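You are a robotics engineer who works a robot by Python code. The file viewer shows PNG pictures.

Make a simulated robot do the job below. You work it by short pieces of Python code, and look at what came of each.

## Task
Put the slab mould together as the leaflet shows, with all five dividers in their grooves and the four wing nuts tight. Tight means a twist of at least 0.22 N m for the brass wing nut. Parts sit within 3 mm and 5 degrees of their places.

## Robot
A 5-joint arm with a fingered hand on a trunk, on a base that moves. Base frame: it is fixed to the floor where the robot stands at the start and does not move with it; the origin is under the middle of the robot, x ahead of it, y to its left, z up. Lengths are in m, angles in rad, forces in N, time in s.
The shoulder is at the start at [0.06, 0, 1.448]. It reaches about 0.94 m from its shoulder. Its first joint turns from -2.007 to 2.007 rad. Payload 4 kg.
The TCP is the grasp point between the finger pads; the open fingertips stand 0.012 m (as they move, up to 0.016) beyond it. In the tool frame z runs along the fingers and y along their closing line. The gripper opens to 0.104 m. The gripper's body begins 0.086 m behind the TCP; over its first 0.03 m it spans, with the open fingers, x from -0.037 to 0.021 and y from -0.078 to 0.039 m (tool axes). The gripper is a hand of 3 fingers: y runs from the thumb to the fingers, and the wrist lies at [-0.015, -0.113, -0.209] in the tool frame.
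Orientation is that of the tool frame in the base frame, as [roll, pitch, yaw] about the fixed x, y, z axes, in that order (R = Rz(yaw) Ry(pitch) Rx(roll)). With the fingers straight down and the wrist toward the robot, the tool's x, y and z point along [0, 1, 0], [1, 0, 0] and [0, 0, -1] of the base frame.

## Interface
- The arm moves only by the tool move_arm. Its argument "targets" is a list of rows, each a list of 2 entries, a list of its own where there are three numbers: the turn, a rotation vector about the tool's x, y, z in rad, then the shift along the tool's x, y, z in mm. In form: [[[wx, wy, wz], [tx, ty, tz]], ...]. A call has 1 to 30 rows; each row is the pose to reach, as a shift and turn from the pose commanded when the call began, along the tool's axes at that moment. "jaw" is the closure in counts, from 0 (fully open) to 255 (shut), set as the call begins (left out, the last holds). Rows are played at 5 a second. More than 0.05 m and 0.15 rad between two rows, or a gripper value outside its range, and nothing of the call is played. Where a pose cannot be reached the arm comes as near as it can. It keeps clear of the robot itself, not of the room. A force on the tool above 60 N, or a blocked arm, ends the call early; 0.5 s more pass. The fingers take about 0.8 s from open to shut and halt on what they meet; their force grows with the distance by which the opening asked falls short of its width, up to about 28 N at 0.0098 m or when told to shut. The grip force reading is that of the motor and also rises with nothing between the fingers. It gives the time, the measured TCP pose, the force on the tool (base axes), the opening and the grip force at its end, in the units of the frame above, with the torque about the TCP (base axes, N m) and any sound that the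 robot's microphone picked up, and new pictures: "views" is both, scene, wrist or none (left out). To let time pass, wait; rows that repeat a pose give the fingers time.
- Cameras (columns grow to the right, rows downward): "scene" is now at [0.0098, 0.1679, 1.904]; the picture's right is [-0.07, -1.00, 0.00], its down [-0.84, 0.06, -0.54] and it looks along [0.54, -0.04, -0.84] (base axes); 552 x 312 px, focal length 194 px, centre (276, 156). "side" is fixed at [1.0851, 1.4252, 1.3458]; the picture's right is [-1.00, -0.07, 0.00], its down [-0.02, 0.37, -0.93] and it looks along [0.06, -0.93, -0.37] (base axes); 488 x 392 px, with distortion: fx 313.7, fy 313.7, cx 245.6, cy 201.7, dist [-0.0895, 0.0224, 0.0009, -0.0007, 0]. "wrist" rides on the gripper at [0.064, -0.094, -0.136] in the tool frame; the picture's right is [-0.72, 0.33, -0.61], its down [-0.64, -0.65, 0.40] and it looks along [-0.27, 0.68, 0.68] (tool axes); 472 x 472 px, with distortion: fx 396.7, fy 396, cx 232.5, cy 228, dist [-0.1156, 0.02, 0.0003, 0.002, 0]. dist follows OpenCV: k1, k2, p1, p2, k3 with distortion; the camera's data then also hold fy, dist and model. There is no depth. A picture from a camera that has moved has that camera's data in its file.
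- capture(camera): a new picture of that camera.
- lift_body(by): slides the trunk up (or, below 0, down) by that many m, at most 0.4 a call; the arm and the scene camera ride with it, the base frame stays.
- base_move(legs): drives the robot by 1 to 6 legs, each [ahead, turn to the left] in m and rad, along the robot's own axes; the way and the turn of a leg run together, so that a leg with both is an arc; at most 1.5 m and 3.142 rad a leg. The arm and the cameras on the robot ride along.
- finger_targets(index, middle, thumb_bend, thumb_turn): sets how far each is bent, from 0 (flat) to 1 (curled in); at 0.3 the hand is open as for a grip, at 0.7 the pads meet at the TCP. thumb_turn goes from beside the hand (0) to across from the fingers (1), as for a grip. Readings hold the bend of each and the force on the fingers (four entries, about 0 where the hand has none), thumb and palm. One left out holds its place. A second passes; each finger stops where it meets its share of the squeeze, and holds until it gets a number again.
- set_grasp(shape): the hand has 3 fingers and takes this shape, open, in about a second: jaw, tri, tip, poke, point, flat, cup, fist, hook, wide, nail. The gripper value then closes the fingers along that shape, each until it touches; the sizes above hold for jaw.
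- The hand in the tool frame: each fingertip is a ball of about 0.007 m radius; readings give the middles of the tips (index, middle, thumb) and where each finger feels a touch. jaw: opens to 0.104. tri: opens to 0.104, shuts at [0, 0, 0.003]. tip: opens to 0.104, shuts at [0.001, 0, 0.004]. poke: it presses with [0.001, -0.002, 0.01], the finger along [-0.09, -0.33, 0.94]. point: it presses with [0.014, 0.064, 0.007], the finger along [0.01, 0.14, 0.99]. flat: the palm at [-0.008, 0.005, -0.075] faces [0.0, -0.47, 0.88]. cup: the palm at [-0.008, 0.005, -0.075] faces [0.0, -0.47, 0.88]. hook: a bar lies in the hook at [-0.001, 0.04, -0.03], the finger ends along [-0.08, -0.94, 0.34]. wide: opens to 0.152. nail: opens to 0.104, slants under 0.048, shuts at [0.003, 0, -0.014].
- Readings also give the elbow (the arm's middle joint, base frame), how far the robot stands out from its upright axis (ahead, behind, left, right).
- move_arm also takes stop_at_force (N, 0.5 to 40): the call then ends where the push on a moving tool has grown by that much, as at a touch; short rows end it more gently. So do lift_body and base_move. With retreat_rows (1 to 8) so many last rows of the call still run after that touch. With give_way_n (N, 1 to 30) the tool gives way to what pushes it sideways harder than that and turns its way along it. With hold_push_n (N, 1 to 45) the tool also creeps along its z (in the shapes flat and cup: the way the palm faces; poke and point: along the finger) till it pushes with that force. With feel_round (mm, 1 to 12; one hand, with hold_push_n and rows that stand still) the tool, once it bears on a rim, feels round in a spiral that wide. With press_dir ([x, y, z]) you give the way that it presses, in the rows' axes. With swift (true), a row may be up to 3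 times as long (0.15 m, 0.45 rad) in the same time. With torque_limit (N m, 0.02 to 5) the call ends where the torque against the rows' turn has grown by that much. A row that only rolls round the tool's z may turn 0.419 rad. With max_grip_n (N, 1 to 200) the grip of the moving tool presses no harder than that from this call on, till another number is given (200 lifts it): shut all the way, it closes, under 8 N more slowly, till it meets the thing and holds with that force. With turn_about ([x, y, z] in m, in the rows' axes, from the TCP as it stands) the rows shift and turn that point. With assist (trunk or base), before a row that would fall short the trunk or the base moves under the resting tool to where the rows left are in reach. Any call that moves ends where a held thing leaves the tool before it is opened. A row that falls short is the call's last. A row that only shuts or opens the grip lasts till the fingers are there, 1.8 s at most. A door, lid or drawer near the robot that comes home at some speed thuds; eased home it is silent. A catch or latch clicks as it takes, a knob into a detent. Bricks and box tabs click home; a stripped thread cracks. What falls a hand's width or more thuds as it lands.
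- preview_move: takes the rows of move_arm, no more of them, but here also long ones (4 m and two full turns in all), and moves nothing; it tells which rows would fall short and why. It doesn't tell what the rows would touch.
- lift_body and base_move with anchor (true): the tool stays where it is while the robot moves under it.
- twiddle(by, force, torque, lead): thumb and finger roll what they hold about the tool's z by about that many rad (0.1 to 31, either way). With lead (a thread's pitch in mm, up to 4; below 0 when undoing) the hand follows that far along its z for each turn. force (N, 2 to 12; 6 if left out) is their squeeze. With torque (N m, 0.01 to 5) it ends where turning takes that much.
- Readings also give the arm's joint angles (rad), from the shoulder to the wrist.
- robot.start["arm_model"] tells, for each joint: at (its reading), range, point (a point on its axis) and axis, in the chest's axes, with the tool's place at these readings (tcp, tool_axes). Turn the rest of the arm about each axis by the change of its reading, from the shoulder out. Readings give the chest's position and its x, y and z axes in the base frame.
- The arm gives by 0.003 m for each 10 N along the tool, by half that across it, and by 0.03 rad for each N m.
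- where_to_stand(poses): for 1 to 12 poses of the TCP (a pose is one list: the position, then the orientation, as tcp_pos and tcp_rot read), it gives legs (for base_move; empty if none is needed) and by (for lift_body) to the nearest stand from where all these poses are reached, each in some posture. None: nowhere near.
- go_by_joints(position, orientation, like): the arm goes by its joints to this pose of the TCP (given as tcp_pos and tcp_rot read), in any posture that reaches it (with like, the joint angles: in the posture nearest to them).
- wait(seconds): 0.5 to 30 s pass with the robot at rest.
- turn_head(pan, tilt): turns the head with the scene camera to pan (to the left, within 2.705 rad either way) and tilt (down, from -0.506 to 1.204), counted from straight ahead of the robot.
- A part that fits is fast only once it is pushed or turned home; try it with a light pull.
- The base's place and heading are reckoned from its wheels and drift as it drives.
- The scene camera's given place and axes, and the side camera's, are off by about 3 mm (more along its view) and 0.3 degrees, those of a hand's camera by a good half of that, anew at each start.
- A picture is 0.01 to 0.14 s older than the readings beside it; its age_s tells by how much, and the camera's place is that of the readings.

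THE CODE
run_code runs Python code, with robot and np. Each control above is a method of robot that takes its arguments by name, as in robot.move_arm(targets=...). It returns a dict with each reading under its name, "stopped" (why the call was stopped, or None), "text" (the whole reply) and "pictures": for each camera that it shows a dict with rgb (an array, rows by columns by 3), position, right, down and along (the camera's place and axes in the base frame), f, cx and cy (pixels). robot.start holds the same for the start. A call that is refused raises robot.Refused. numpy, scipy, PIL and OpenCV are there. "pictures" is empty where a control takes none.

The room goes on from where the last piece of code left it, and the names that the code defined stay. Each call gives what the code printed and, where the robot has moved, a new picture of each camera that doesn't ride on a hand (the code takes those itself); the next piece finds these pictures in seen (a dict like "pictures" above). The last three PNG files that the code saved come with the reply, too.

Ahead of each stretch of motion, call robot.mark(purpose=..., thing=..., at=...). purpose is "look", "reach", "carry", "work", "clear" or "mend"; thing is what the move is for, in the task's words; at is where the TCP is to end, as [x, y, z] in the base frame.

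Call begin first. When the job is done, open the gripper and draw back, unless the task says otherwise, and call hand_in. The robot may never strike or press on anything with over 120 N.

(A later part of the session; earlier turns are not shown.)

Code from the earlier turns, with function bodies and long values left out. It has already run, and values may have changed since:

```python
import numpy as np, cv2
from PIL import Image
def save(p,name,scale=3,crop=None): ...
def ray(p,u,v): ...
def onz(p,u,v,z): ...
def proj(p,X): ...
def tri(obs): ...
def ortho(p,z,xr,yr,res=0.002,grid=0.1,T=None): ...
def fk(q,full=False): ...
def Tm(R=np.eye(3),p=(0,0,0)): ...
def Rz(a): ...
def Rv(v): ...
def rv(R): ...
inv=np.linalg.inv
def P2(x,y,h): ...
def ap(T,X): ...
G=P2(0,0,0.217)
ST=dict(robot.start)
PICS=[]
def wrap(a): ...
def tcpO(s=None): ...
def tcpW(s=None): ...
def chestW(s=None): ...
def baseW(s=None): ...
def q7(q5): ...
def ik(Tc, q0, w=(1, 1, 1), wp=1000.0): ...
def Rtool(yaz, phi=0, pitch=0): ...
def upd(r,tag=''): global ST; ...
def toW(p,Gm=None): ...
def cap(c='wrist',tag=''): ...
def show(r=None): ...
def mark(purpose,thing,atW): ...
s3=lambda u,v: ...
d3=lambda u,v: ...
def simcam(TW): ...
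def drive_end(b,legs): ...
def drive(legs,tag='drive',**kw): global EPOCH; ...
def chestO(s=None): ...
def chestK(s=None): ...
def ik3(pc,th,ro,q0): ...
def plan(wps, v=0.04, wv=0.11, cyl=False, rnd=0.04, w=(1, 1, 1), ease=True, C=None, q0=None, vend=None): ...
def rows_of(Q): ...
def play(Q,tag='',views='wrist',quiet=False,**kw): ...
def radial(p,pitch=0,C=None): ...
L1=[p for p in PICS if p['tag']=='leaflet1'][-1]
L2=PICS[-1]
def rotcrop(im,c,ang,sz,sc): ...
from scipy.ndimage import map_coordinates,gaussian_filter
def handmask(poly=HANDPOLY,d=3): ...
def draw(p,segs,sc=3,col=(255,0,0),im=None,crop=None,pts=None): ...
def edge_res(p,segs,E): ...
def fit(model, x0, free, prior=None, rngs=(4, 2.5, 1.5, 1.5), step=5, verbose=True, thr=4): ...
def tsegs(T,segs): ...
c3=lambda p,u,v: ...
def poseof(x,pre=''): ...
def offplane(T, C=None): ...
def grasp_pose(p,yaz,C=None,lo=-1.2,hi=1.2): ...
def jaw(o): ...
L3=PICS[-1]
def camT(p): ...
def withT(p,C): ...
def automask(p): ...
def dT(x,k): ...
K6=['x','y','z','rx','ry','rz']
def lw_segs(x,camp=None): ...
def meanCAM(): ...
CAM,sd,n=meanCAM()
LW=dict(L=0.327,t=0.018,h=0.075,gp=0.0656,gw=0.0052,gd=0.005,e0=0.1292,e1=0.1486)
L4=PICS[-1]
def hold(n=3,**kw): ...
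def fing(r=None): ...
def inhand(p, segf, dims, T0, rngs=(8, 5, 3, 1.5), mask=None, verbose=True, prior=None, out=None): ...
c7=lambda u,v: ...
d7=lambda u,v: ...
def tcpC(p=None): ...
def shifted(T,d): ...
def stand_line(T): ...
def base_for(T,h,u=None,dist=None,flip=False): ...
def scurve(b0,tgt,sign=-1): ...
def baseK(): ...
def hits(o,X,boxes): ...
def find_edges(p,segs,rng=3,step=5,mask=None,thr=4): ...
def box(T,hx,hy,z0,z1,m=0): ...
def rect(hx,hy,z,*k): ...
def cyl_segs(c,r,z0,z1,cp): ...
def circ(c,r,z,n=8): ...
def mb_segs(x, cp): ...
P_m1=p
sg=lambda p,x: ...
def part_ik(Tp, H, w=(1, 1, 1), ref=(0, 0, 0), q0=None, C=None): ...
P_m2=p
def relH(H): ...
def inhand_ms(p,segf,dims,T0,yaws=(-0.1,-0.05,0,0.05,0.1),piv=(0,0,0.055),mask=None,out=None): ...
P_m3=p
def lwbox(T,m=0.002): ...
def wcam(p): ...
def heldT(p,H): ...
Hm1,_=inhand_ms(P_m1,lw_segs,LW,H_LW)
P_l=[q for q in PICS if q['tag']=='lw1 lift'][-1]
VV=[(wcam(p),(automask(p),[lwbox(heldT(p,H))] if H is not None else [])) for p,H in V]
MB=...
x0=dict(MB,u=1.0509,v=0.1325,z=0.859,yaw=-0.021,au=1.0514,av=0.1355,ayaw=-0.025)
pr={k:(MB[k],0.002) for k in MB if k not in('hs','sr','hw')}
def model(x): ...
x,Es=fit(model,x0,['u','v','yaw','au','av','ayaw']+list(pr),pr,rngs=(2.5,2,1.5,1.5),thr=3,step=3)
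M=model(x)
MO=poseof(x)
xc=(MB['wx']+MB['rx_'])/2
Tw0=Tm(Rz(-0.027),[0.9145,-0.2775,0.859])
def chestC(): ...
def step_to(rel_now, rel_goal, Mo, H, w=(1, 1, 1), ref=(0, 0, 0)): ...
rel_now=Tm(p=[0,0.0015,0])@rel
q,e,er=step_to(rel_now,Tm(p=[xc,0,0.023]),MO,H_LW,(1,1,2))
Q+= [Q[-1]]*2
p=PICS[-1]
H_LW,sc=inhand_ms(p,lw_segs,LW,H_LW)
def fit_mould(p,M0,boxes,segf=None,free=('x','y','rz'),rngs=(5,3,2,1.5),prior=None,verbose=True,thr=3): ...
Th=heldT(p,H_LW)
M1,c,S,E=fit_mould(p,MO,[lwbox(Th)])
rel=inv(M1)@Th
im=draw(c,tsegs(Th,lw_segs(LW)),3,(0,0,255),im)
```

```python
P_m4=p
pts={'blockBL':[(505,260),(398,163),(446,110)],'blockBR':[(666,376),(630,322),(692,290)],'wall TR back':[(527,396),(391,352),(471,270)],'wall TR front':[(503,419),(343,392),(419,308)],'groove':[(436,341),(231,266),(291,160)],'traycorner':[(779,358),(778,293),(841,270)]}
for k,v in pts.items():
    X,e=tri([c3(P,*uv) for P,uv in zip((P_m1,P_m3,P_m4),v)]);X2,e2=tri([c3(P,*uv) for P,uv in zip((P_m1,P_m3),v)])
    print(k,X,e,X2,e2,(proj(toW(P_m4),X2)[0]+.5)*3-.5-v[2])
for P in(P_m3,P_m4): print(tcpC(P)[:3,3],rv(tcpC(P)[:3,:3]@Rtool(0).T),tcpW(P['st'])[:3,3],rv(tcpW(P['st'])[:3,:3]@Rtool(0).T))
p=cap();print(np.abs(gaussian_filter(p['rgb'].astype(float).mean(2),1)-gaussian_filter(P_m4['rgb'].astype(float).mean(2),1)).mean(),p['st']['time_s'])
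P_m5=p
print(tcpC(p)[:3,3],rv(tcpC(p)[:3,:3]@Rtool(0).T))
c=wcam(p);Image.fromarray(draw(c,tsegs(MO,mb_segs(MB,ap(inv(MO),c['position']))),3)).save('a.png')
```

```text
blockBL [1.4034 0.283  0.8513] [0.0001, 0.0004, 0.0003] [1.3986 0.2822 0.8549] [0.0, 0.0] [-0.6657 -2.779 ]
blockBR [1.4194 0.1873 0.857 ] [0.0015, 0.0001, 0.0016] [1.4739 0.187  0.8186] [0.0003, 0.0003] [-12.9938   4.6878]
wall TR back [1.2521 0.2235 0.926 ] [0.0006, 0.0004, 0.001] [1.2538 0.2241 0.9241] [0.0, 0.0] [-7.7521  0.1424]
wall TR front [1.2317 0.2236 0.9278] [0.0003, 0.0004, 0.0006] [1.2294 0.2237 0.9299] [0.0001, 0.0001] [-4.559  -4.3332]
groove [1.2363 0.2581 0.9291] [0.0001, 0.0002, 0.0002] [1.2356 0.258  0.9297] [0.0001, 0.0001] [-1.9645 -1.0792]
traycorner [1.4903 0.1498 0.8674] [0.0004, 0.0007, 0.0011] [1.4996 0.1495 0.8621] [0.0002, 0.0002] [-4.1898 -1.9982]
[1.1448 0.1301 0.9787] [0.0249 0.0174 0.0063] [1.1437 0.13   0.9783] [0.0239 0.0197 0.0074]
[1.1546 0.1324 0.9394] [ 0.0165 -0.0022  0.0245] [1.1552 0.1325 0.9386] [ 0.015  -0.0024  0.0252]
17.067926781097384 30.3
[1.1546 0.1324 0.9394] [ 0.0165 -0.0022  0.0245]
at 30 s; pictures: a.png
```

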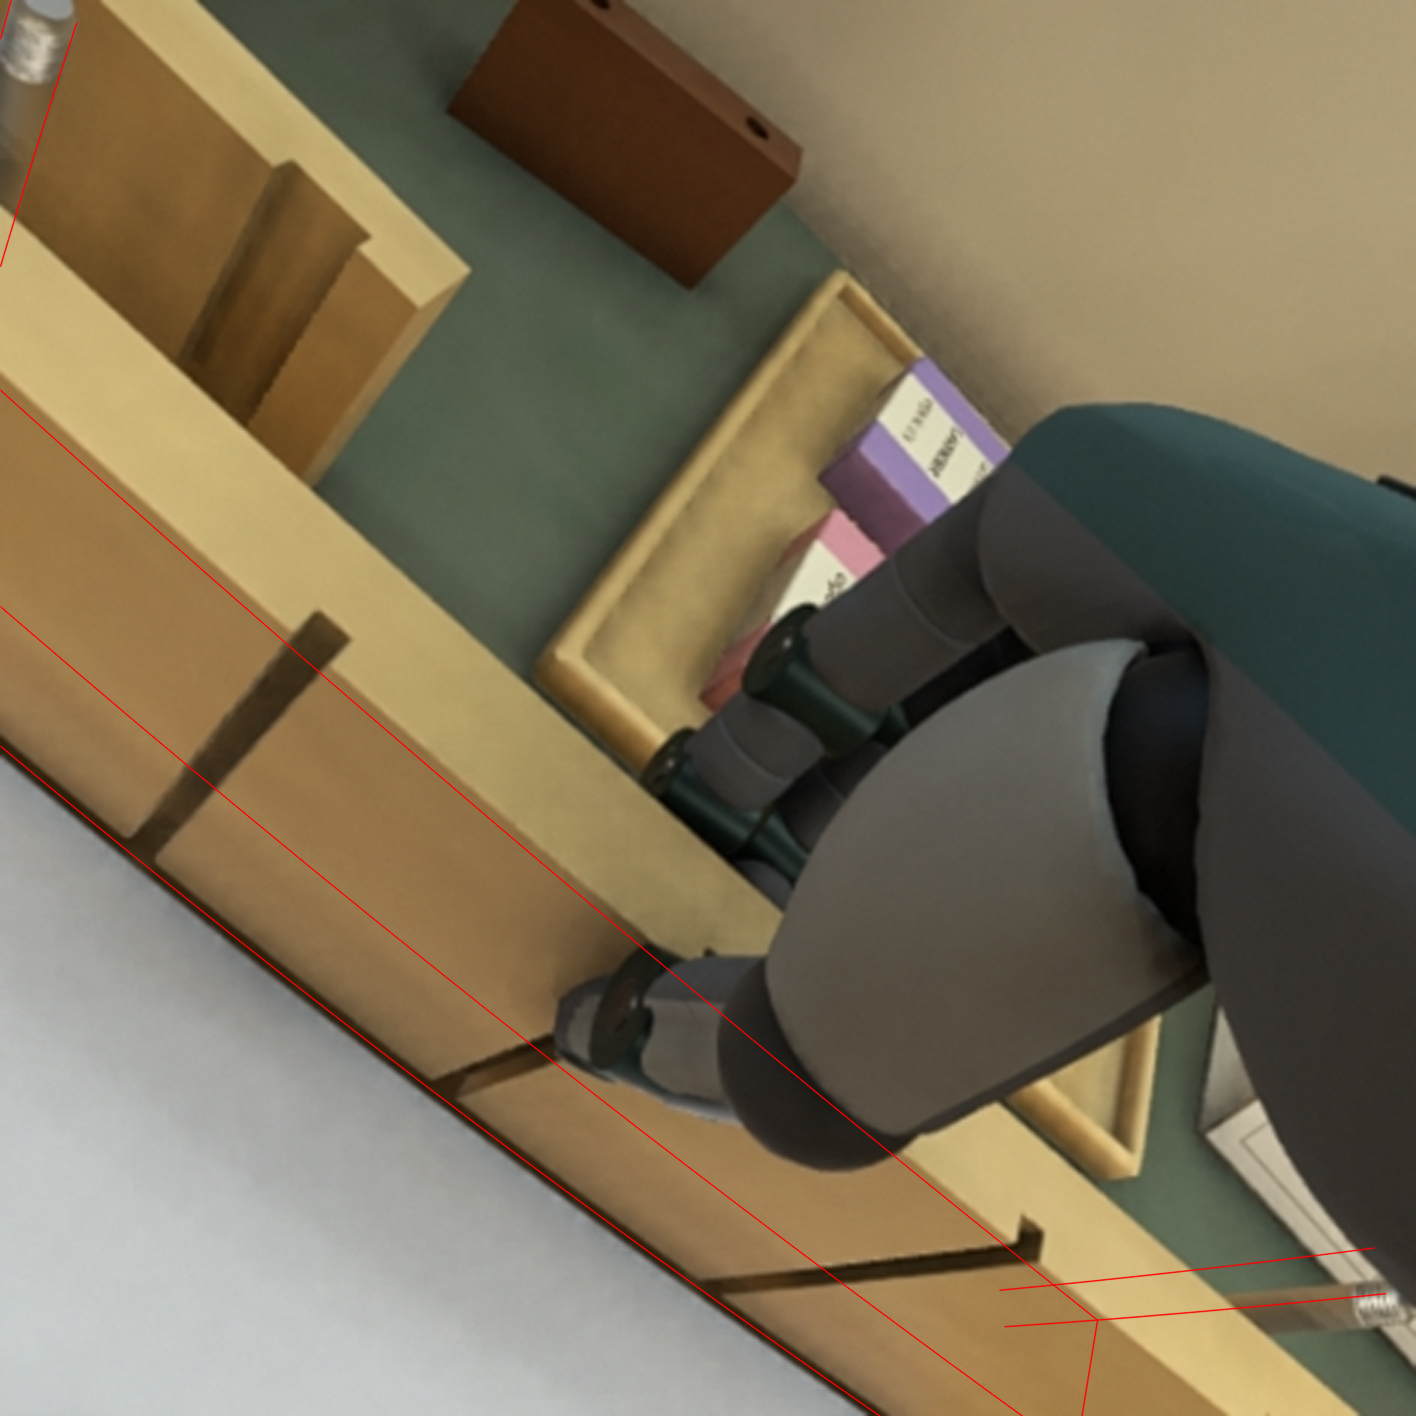

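```python
def bearing(p,u,v,name=''):
    o,d=ray(*c3(p,u,v));n=np.array([-d[1],d[0]])/np.hypot(d[0],d[1]);return o,d,n
st=ap(MO,[MB['sx'],-MB['sy'],0])
for nm,p,uv in[('L2',L2,(232,85)),('lift',P_l,(66,60)),('m2',P_m2,(1185,1247)),('m3',P_m3,(1185,1243)),('m4',P_m4,(1375,1305)),('m4b',P_m4,(1290,1311))]:
    o,d,n=bearing(p,*uv);t=np.linalg.norm(st[:2]-o[:2])/np.hypot(d[0],d[1]);print(nm,'off',n@(o[:2]-st[:2]),'n',n,'z',(o+t*d)[2],o)
for p,uvs in[(P_m3,[(0,786),(400,1090),(808,1378)]),(P_m4,[(0,752),(440,1105),(862,1413)])]:
    print(ap(inv(MO),[onz(*c3(p,*uv),MO[2,3]+MB['hw']) for uv in uvs]))
Image.fromarray(np.hstack([cv2.resize(p['rgb'][372:472,372:472],None,fx=6,fy=6,interpolation=cv2.INTER_CUBIC) for p in(P_m2,P_m3,P_m4)])).save('a.png')
print([p['id'] for p in(P_m2,P_m3,P_m4)],[ (p['f'],p['cx'],p['cy'],p['dist']) for p in(P_m2,P_m4)])
```

```text
L2 off 0.003300763312253396 n [-0.3881  0.9216] z 0.9033387455535457 [ 0.7008 -0.2119  1.2643]
lift off 0.002184648163442502 n [-0.4966  0.868 ] z 0.8937009089308234 [ 0.8261 -0.2127  1.204 ]
m2 off -0.003824947347414683 n [0.8704 0.4924] z 0.9621217331760097 [1.0522 0.1908 1.1171]
m3 off -0.003085417076517132 n [0.8687 0.4954] z 0.9623008256884673 [1.0521 0.1908 1.1171]
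m4 off -0.005817885827627792 n [0.8865 0.4628] z 0.9641102351750476 [1.0582 0.1925 1.0754]
m4b off -0.005450973150241909 n [0.8858 0.4642] z 0.9471590723451024 [1.0582 0.1925 1.0754]
[[ 0.0887  0.0935  0.0146]
 [ 0.0887 -0.0082  0.0146]
 [ 0.0878 -0.1319  0.0146]]
[[ 0.088   0.0935  0.0146]
 [ 0.0876 -0.0034  0.0146]
 [ 0.0871 -0.1159  0.0146]]
[18, 21, 22] [(396.7, 232.5, 228.0, array([-0.1156,  0.02  ,  0.0003,  0.002 ,  0.    ])), (396.7, 232.5, 228.0, array([-0.1156,  0.02  ,  0.0003,  0.002 ,  0.    ]))]
at 30 s; pictures: a.png
```

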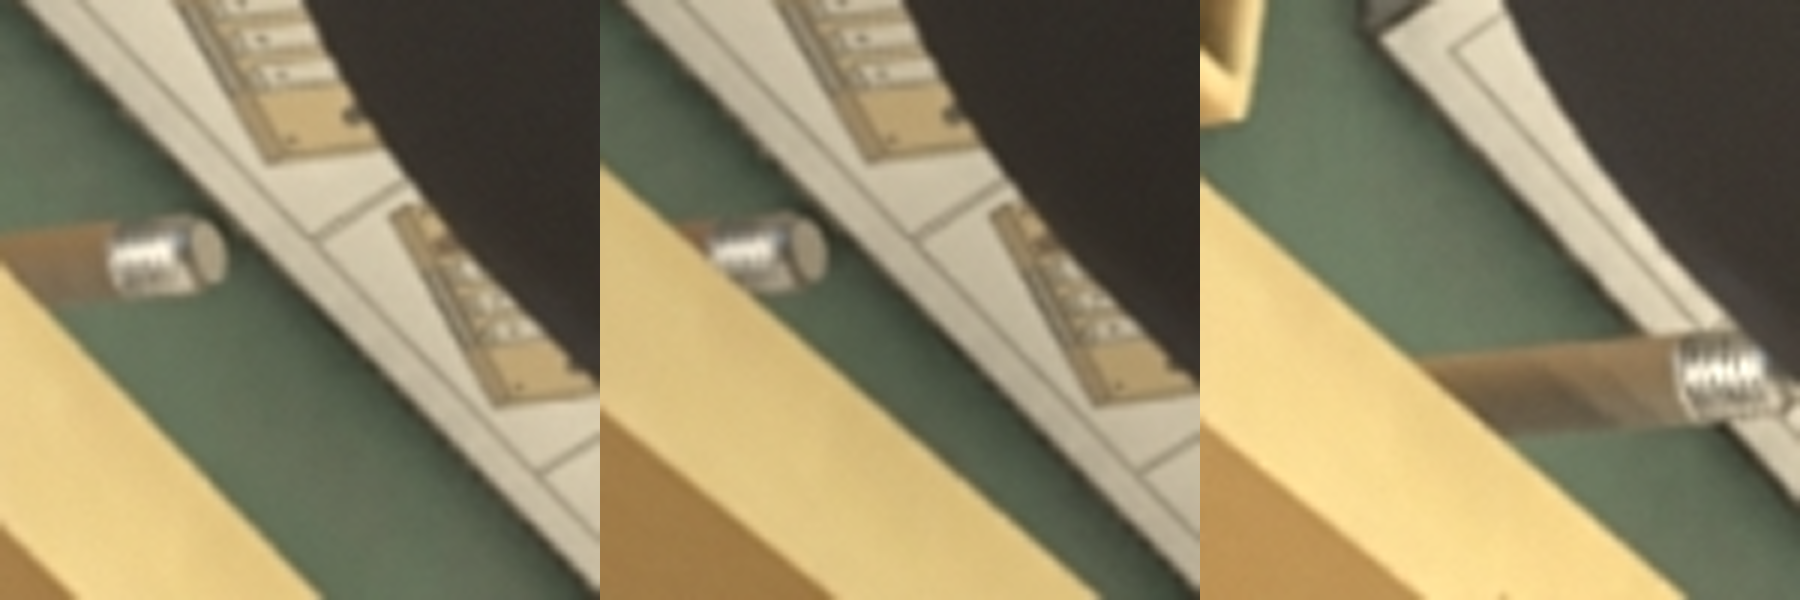

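```python
def feats(p,boxes=()):
    g=cv2.cvtColor(p['rgb'],cv2.COLOR_RGB2GRAY);g=cv2.resize(g,None,fx=2,fy=2,interpolation=cv2.INTER_CUBIC)
    k,d=cv2.SIFT_create(contrastThreshold=0.015).detectAndCompute(g,None);uv=(np.array([x.pt for x in k])+.5)/2-.5
    m=automask(p) if p['cam']=='wrist' else np.zeros(p['rgb'].shape[:2],bool);ok=~m[uv[:,1].astype(int),uv[:,0].astype(int)]
    if boxes:
        c=toW(p);X=np.array([c['position']+ray(c,*x)[1] for x in uv]);ok&=~hits(c['position'],X,boxes)
    return uv[ok],d[ok]
Hs={id(P_m1):Hm1,id(P_m3):inhand_ms(P_m3,lw_segs,LW,H_LW)[0],id(P_m4):H_LW}
PP=[P_m1,P_m3,P_m4];BX=[[lwbox(heldT(p,Hs[id(p)]),0.0007)] for p in PP];CC=[wcam(p) for p in PP];MM=[automask(p) for p in PP]
fw0=dict(wu=1.2425,wv=0.387,wz=0.856,wyaw=-0.02)
x0=dict(MB,u=MO[0,3],v=MO[1,3],z=MO[2,3],yaw=-0.0212,**fw0);pr={}
for i in range(3):
    for a in K6: x0['c%d%s'%(i,a)]=0;pr['c%d%s'%(i,a)]=(0,0.0015 if len(a)==1 else 0.004)
def modelw(x):
    Tw=poseof(x,'w');return [(c,tsegs(Tw,lw_segs(LW)),(m,b)) for c,m,b in zip(CC,MM,BX)]
xw,Es=fit(lambda x:modelw(x)[:1],x0,['wu','wv','wyaw'],rngs=(10,6,4,2));xw,Es=fit(lambda x:modelw(x)[:1],xw,['wu','wv','wz','wyaw'],rngs=(2,1.5));x0.update(xw)
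for i in(1,2): fit(lambda x:modelw(x)[i:i+1],xw,['wu','wv','wz','wyaw'],rngs=(5,3,2,1.5))
M=modelw(xw);Image.fromarray(np.hstack([draw(c,s,3,crop=(0,0,200,200)) for c,s,m in M])).save('a.png')
F=[feats(p,b) for p,b in zip(PP,BX)]
bf=cv2.BFMatcher()
def match(Fa,Fb,ca,cb,tol=0.003):
    out=[]
    for m,n in bf.knnMatch(Fa[1],Fb[1],k=2):
        if m.distance<0.75*n.distance:
            X,e=tri([(ca,*Fa[0][m.queryIdx]),(cb,*Fb[0][m.trainIdx])])
            if e[0]<tol and 0.83<X[2]<1.15: out.append(np.r_[Fa[0][m.queryIdx],Fb[0][m.trainIdx],X,e[0]])
    return np.unique(np.array(out),axis=0)
mt=match(F[1],F[2],CC[1],CC[2]);print(mt)
```

```text
n [128] median |res| 0.20 px wu=1.2432(0.0002) wv=0.3877(0.0001) wyaw=-0.0351(0.0018)
n [133] median |res| 0.14 px wu=1.2404(0.0005) wv=0.3864(0.0002) wz=0.8587(0.0004) wyaw=-0.0388(0.0018)
n [79] median |res| 0.10 px wu=1.2406(0.0008) wv=0.3856(0.0002) wz=0.8595(0.0008) wyaw=-0.0387(0.0021)
n [92] median |res| 0.16 px wu=1.2397(0.0006) wv=0.3847(0.0002) wz=0.8596(0.0004) wyaw=-0.0413(0.0033)
[[ 60.5206 322.4066 236.1372  26.3214   1.0667   0.1904   1.0721   0.0029]
 [ 77.1375  93.3297  96.5253  57.8844   1.2329   0.2554   0.9295   0.    ]
 [ 98.058  109.6636 121.0618  78.379    1.2344   0.2393   0.9293   0.0004]
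 [ 98.58   113.6854 121.5438  82.6129   1.2321   0.2372   0.9293   0.0003]
 [110.517  130.4374 134.1846 102.0439   1.2301   0.2253   0.9269   0.0002]
 [126.8579 117.0744 152.3918  89.4899   1.2474   0.2243   0.9283   0.0004]
 [183.4877 116.2115 200.3262 101.095    1.3777   0.2024   0.8561   0.0012]
 [186.7312 204.9553 209.0717 198.3957   1.2869   0.146    0.8571   0.0009]
 [206.7832 107.291  227.0553  96.5487   1.4147   0.1887   0.8573   0.0008]
 [207.3877  99.2381 227.5892  87.5625   1.4196   0.1942   0.8622   0.0005]
 [211.6206 117.8538 232.6018 107.0915   1.3996   0.1779   0.8624   0.0006]
 [213.1878  44.4767 236.1372  26.3214   1.4222   0.2261   0.9131   0.0001]
 [221.041   61.861  245.8978  45.7326   1.4087   0.2079   0.9128   0.0007]
 [227.9469  58.3925 252.5308  42.3741   1.4197   0.2057   0.9147   0.0005]
 [229.0809  56.1025 253.311   40.3373   1.427    0.2066   0.9134   0.0004]
 [231.5227  58.7053 256.2399  43.5901   1.4263   0.2028   0.9136   0.0007]
 [231.731   94.5487 251.3217  85.6911   1.474    0.1766   0.8535   0.0008]
 [237.6202 136.3234 259.5296 129.653    1.4151   0.142    0.8565   0.0014]
 [253.372  107.8005 274.132  100.1827   1.4724   0.1472   0.862    0.0008]
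 [254.3224 181.191  279.4966 172.8732   1.3453   0.1101   0.8821   0.0001]
 [254.3936 119.367  275.517  112.2642   1.458    0.1379   0.8604   0.0009]
 [258.5662 108.4473 279.7174 101.2013   1.4744   0.1419   0.8651   0.0009]
 [258.9753 100.6188 279.6042  93.1307   1.4893   0.147    0.8645   0.0008]
 [260.2032 105.9015 281.4957  98.4537   1.4761   0.1426   0.8682   0.0009]
 [261.0796 152.6979 285.7617 145.6478   1.3901   0.1165   0.8798   0.0009]
 [263.6534 157.0306 289.1162 149.6637   1.3798   0.1137   0.8853   0.0007]
 [266.3309 105.887  287.7396  98.2998   1.4794   0.1374   0.8721   0.0007]
 [269.993  136.7878 294.5471 130.1028   1.4181   0.1173   0.8833   0.0012]
 [274.069  127.5896 296.7871 122.659    1.4604   0.1138   0.8692   0.0016]
 [276.9622 154.9441 302.7828 148.9302   1.3957   0.1023   0.8875   0.0011]
 [277.8324 150.9123 307.7676 136.4446   1.3391   0.1212   0.9294   0.001 ]
 [279.4059 136.9041 303.4083 130.2224   1.4318   0.108    0.8831   0.0008]
 [279.6332 143.3241 304.0469 137.1094   1.423    0.104    0.8828   0.0009]
 [282.9709 129.1915 305.8394 121.9134   1.452    0.1084   0.8815   0.0003]
 [283.1604 142.7576 307.7676 136.4446   1.4244   0.1017   0.8856   0.0009]
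 [284.534  139.9072 308.8451 133.1804   1.4297   0.1022   0.8863   0.0006]
 [286.5463 126.5501 309.3615 121.8572   1.4736   0.1024   0.8744   0.0015]
 [289.0799 121.7435 179.3278 227.5634   0.9959   0.2042   1.1486   0.0021]
 [293.0983 148.2077 317.2293 143.255    1.4384   0.086    0.8809   0.001 ]
 [306.7156 134.9221 324.18   126.7299   1.5127   0.0728   0.8648   0.0028]
 [370.8085 360.6053 401.7913 372.1709   1.2771  -0.0978   0.8684   0.001 ]]
at 30 s; pictures: a.png
```

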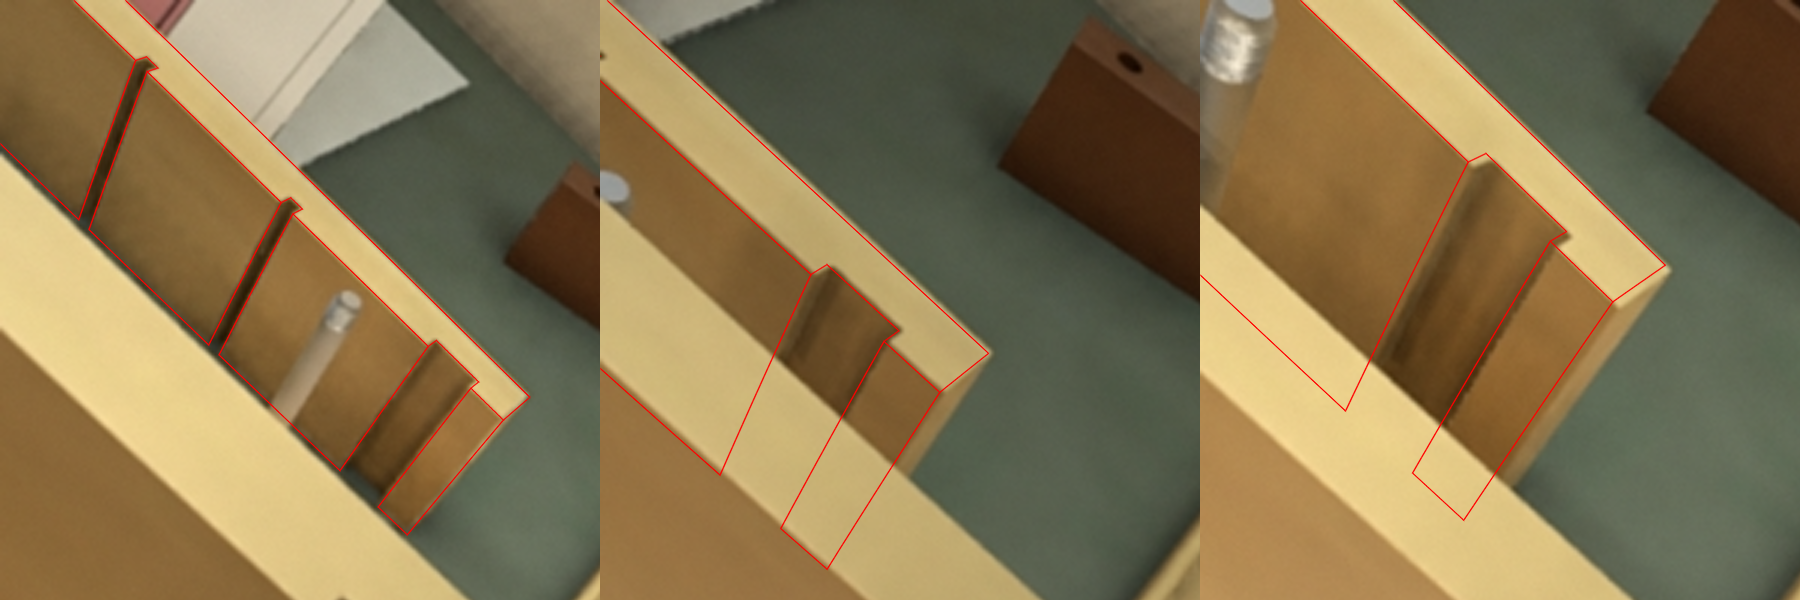

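```python
MB.update(sx=0.1222,sy=0.1454,hs=0.115,hf=0.0116)
p=P_m5;H_LW,sc=inhand_ms(p,lw_segs,LW,H_LW,yaws=(0,));Th=heldT(p,H_LW)
M1,c,S,E=fit_mould(p,MO@Tm(Rz(-0.003),[-0.0012,-0.0028,0]),[lwbox(Th,0.0005)],rngs=(2.5,2,1.5));rel=inv(M1)@Th;print(rel[:3,3],rv(rel[:3,:3]))
im=draw(c,S,3,pts=E[:,2:4]);Image.fromarray(im).save('a.png')
print(ap(rel,[[0,.16,0],[0,-.16,0]]))
```

```text
n [146] median |res| 0.06 px x=-0.0001(0.0000) y=-0.0001(0.0002) rz=0.0028(0.0004)
[0.0973 0.003  0.0223] [0.0072 0.0073 0.0031]
[[ 0.0968  0.163   0.0234]
 [ 0.0978 -0.157   0.0211]]
at 30 s; pictures: a.png
```

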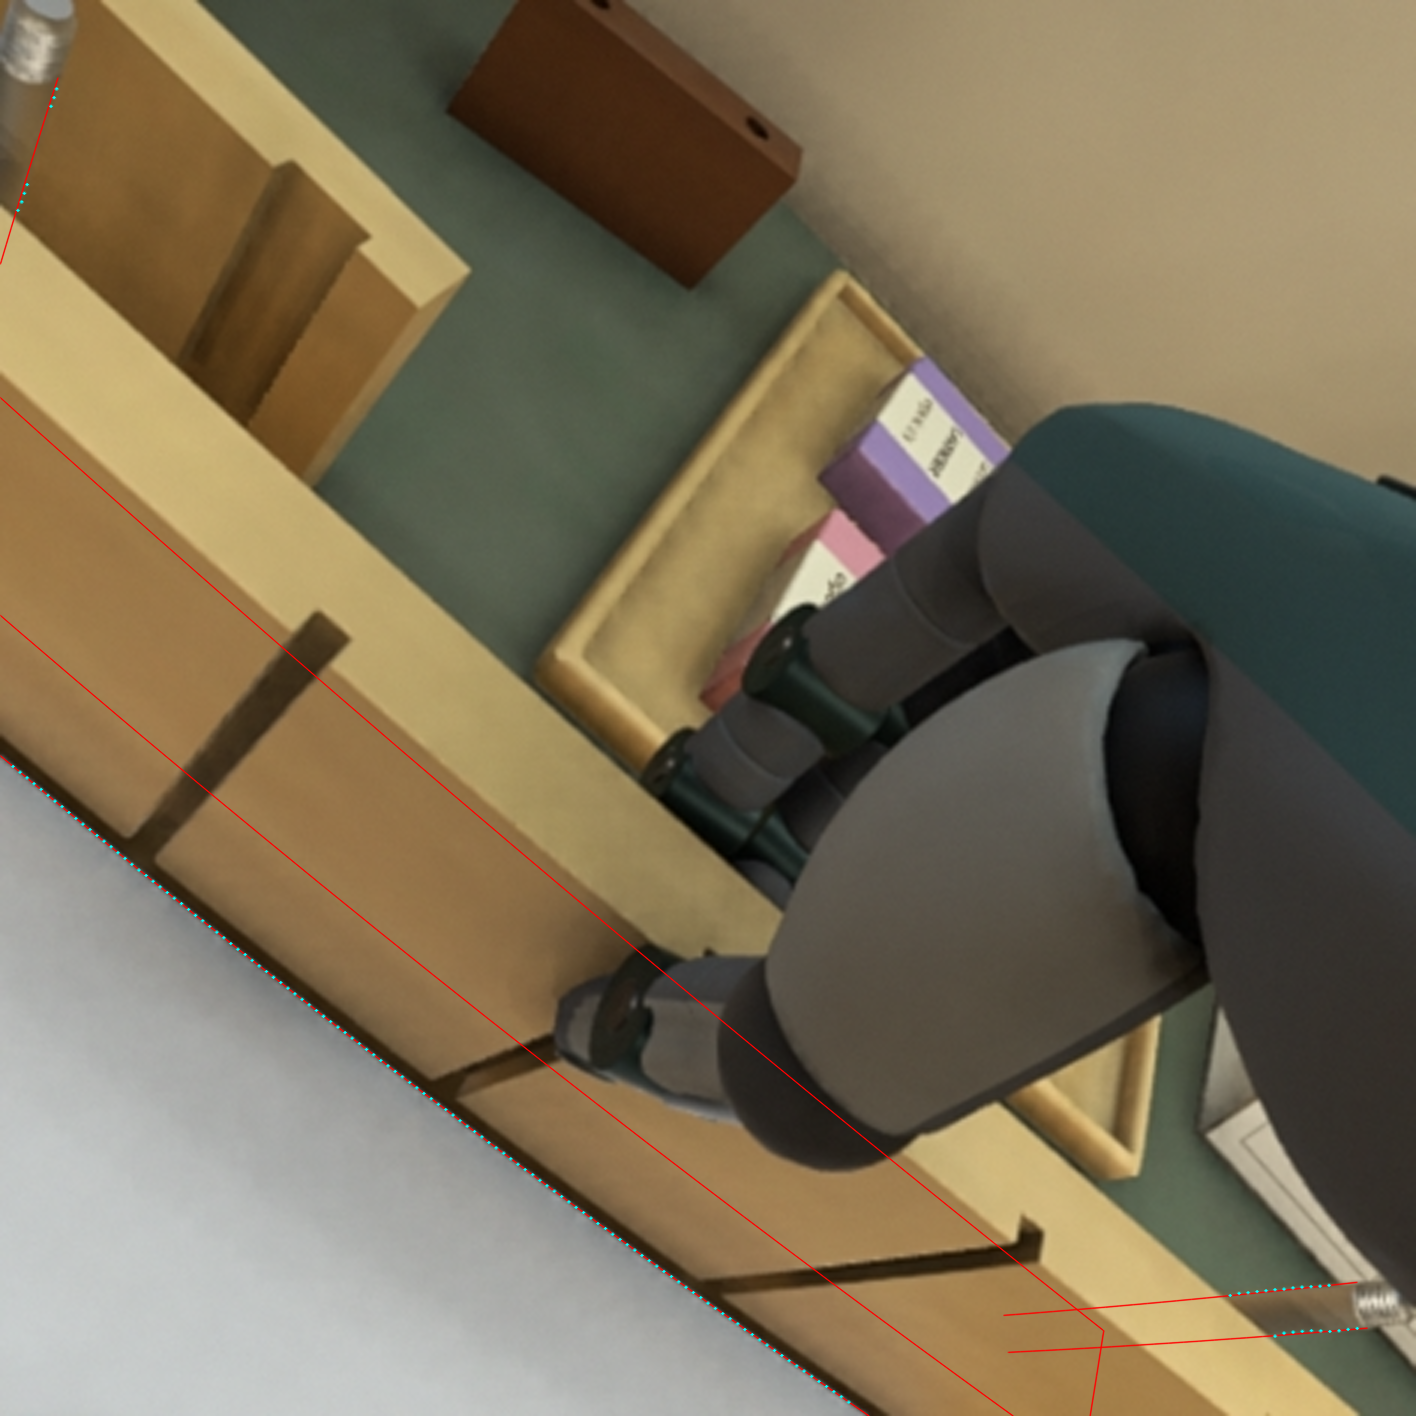

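```python
MO=M1
qa,e,er=step_to(rel,Tm(p=[xc,0,0.0185]),MO,H_LW,(1,1,3));print(er)
qb,e,er=step_to(rel,Tm(p=[xc,0,0.0095]),MO,H_LW,(1,1,3))
Q=plan([qa],v=0.003,ease=False);Q+=plan([qb],v=0.0015,ease=False,q0=qa)[1:];print(len(Q))
r=play(Q,'lw1 in',stop_at_force=4);p=PICS[-1];fing()
def measure(p,segf,dims,H,boxf,msegf=None,out='a.png',extra=(),free=('x','y','rz'),rngs=(3,2,1.5),yaws=(0,),prior=None):
    H,sc=inhand_ms(p,segf,dims,H,yaws=yaws);Th=heldT(p,H)
    M1,c,S,E=fit_mould(p,MO,[boxf(Th,0.0005)]+list(extra),msegf,free,rngs,prior);rel=inv(M1)@Th
    print('score',sc,'in hand',relH(H),'| in mould',rel[:3,3],rv(rel[:3,:3]))
    im=draw(c,S,3,pts=E[:,2:4]);im=draw(c,tsegs(Th,segf(dims)),3,(0,0,255),im);Image.fromarray(im).save(out)
    return H,M1,rel
H_LW,M1,rel=measure(p,lw_segs,LW,H_LW,lwbox);save(p,'b.png',3)
```

```text
[0.0061 0.0004 0.0005]
10
t 32.4 stop stopped in row 8: the force on the tool changed by as much as was asked; the commanded pose now lies on the row's line, as far along as the tool got | tcpW [1.1543 0.13   0.9307] y [0.9996 0.0261 0.0126] z [ 0.0123  0.0113 -0.9999] | F [-0.2099 -2.2991  0.3   ] M [0.0391 0.0086 0.02  ] open 0.0052 grip 16.1 | q [-1.593  1.457  1.271 -0.246  0.017] base [ 0.5173  0.1464 -1.556 ] chest z 1.448
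   >> ['touch: [[0.0065, 0.0003, 0.0027], [-0.0116, -0.0009, 0.003], [-0.0009, -0.0169, 0.0016]]', "joints allow a turn about the tool's z of: [0.0, 0.0]", "stopped in row 8: the force on the tool changed by as much as was asked; the commanded pose now lies on the row's line, as far along as the tool got"]
bend [0.71, 0.71, 0.62, 1.0] ff [7.3, 6.2, 0.1, 0.0, 83.7, 0.0] tips [[0.0059, 0.005, 0.0036], [-0.0106, 0.0041, 0.0025], [-0.0012, -0.0179, 0.0035]] touch [[0.0065, 0.0003, 0.0027], [-0.0116, -0.0009, 0.003], [-0.0009, -0.0169, 0.0016]]
n [50] median |res| 0.04 px x=0.0002(0.0002) y=0.0002(0.0006) rz=0.0005(0.0024)
score 234 in hand [ 0.0097  0.0192 -0.0416] | in mould [0.0981 0.0021 0.0139] [0.0232 0.0057 0.0058]
at 32 s; pictures: scene, side, a.png, b.png
```

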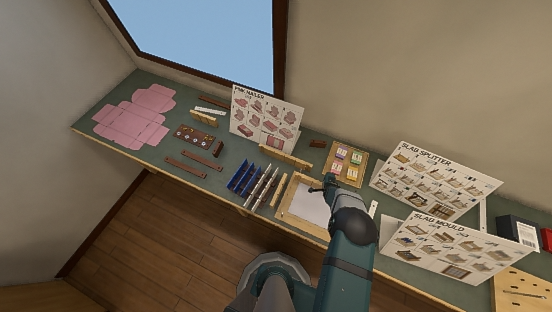

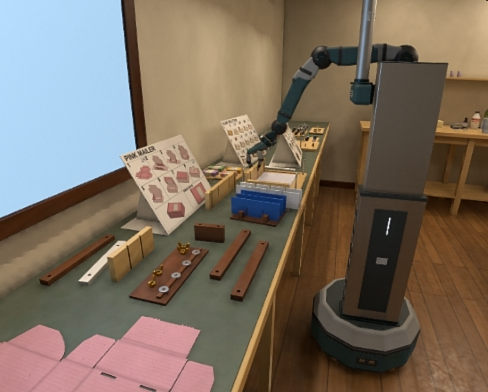

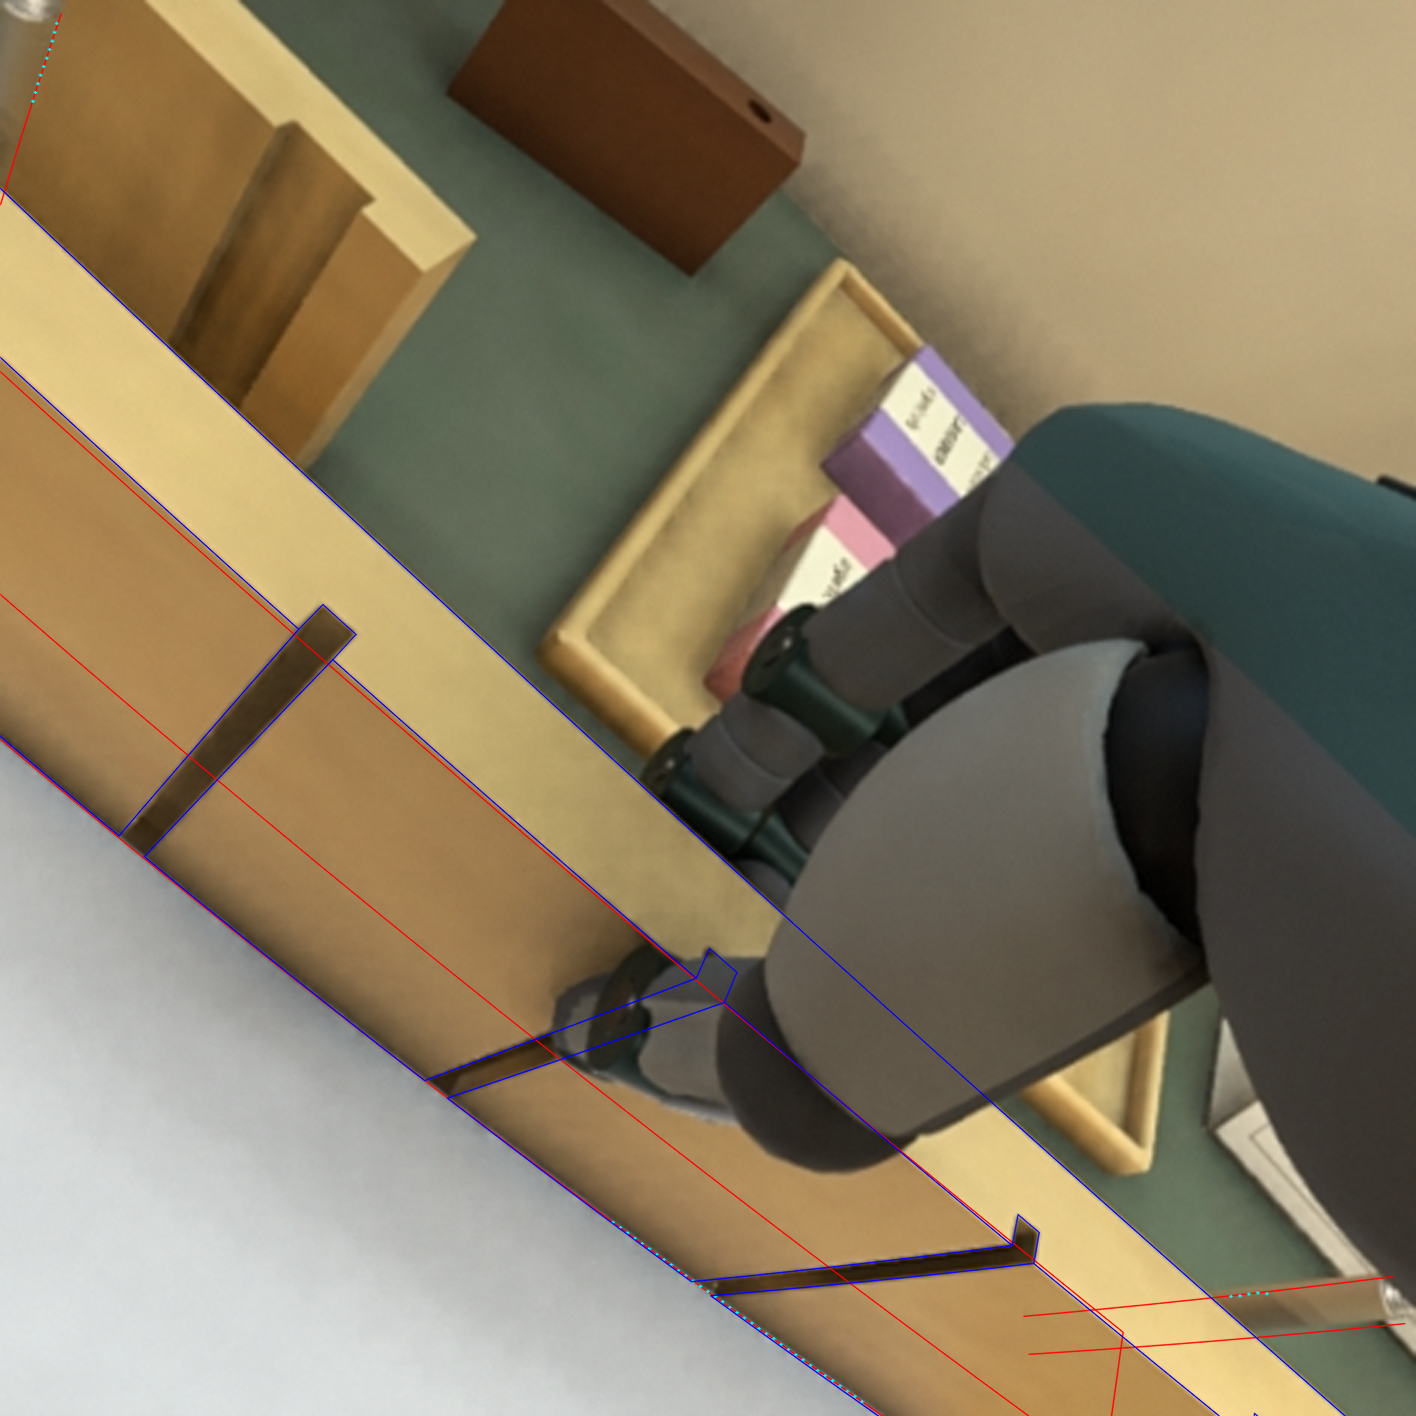

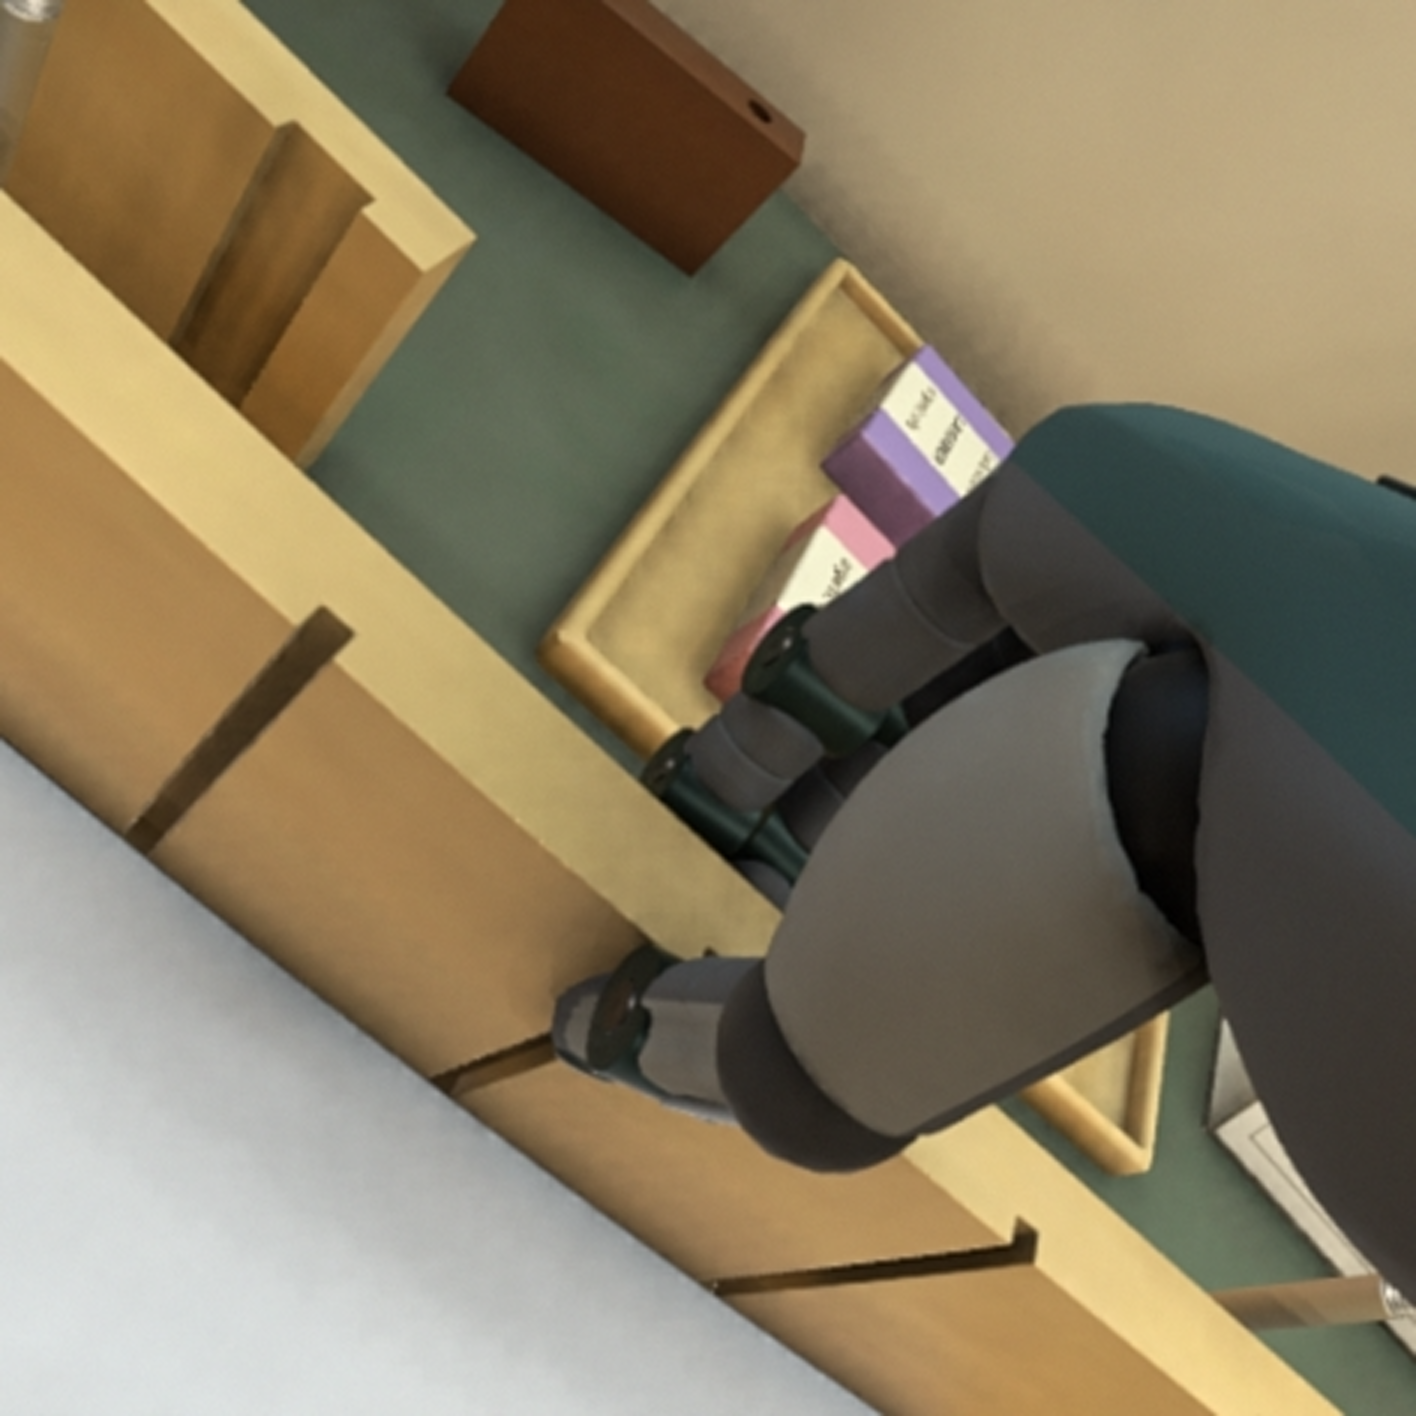

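```python
MO=M1
def nudge(d,n=4,tag='nudge',drot=None,hold_=0,Mo=None,**kw):
    # shift the TCP by d (in the mould's axes), keeping the orientation as near as the arm can
    Mo=MO if Mo is None else Mo;C=chestK();q0=np.array(ST['joint angles']);T0=C@fk(q0);Q=[q0];D=np.atleast_2d(np.array(d,float));prev=np.zeros(3)
    for dd in D:
        for i in range(n):
            s=prev+(dd-prev)*(i+1)/n;T=shifted(T0,Mo[:3,:3]@s)
            if drot is not None: T[:3,:3]=Rv(Mo[:3,:3]@np.array(drot)*min(1,len(Q)/n))@T[:3,:3]
            Q.append(ik(inv(C)@T,Q[-1])[0])
        prev=dd
    return play(Q+[Q[-1]]*hold_,tag,**kw)
mark('work','long wall (first)',tcpW()[:3,3]+[0,-0.002,-0.003])
r=nudge([[0.0005,-0.002,-0.0005],[0.0005,-0.002,-0.005]],3,'lw1 seat',stop_at_force=7);p=PICS[-1];fing()
H_LW,M1,rel=measure(p,lw_segs,LW,H_LW,lwbox)
```

```text
t 34.3 stop stopped in row 6: the force on the tool changed by as much as was asked; the commanded pose now lies on the row's line, as far along as the tool got | tcpW [1.1553 0.1299 0.9311] y [0.9996 0.0261 0.0126] z [ 0.0123  0.0113 -0.9999] | F [-1.238  -0.8873  0.1   ] M [0.0088 0.0531 0.04  ] open 0.0046 grip 16.6 | q [-1.593  1.457  1.272 -0.244  0.017] base [ 0.5173  0.1464 -1.556 ] chest z 1.4479
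   >> ['touch: [[0.006, -0.0004, 0.0042], [-0.0096, 0.0002, 0.0028], [-0.0006, -0.0165, 0.0014]]', "joints allow a turn about the tool's z of: [0.0, 0.0]", "stopped in row 6: the force on the tool changed by as much as was asked; the commanded pose now lies on the row's line, as far along as the tool got"]
bend [0.7, 0.71, 0.63, 1.0] ff [7.3, 6.2, 0.0, 0.0, 83.9, 0.0] tips [[0.0044, 0.0053, 0.0041], [-0.0106, 0.0041, 0.0025], [-0.0012, -0.0179, 0.0035]] touch [[0.006, -0.0004, 0.0042], [-0.0096, 0.0002, 0.0028], [-0.0006, -0.0165, 0.0014]]
n [36] median |res| 0.13 px x=0.0010(0.0005) y=0.0009(0.0021) rz=-0.0008(0.0078)
score 227 in hand [ 0.0065  0.0207 -0.046 ] | in mould [0.0971 0.0008 0.0133] [0.0189 0.0081 0.0023]
at 34 s; pictures: scene, side, a.png
```

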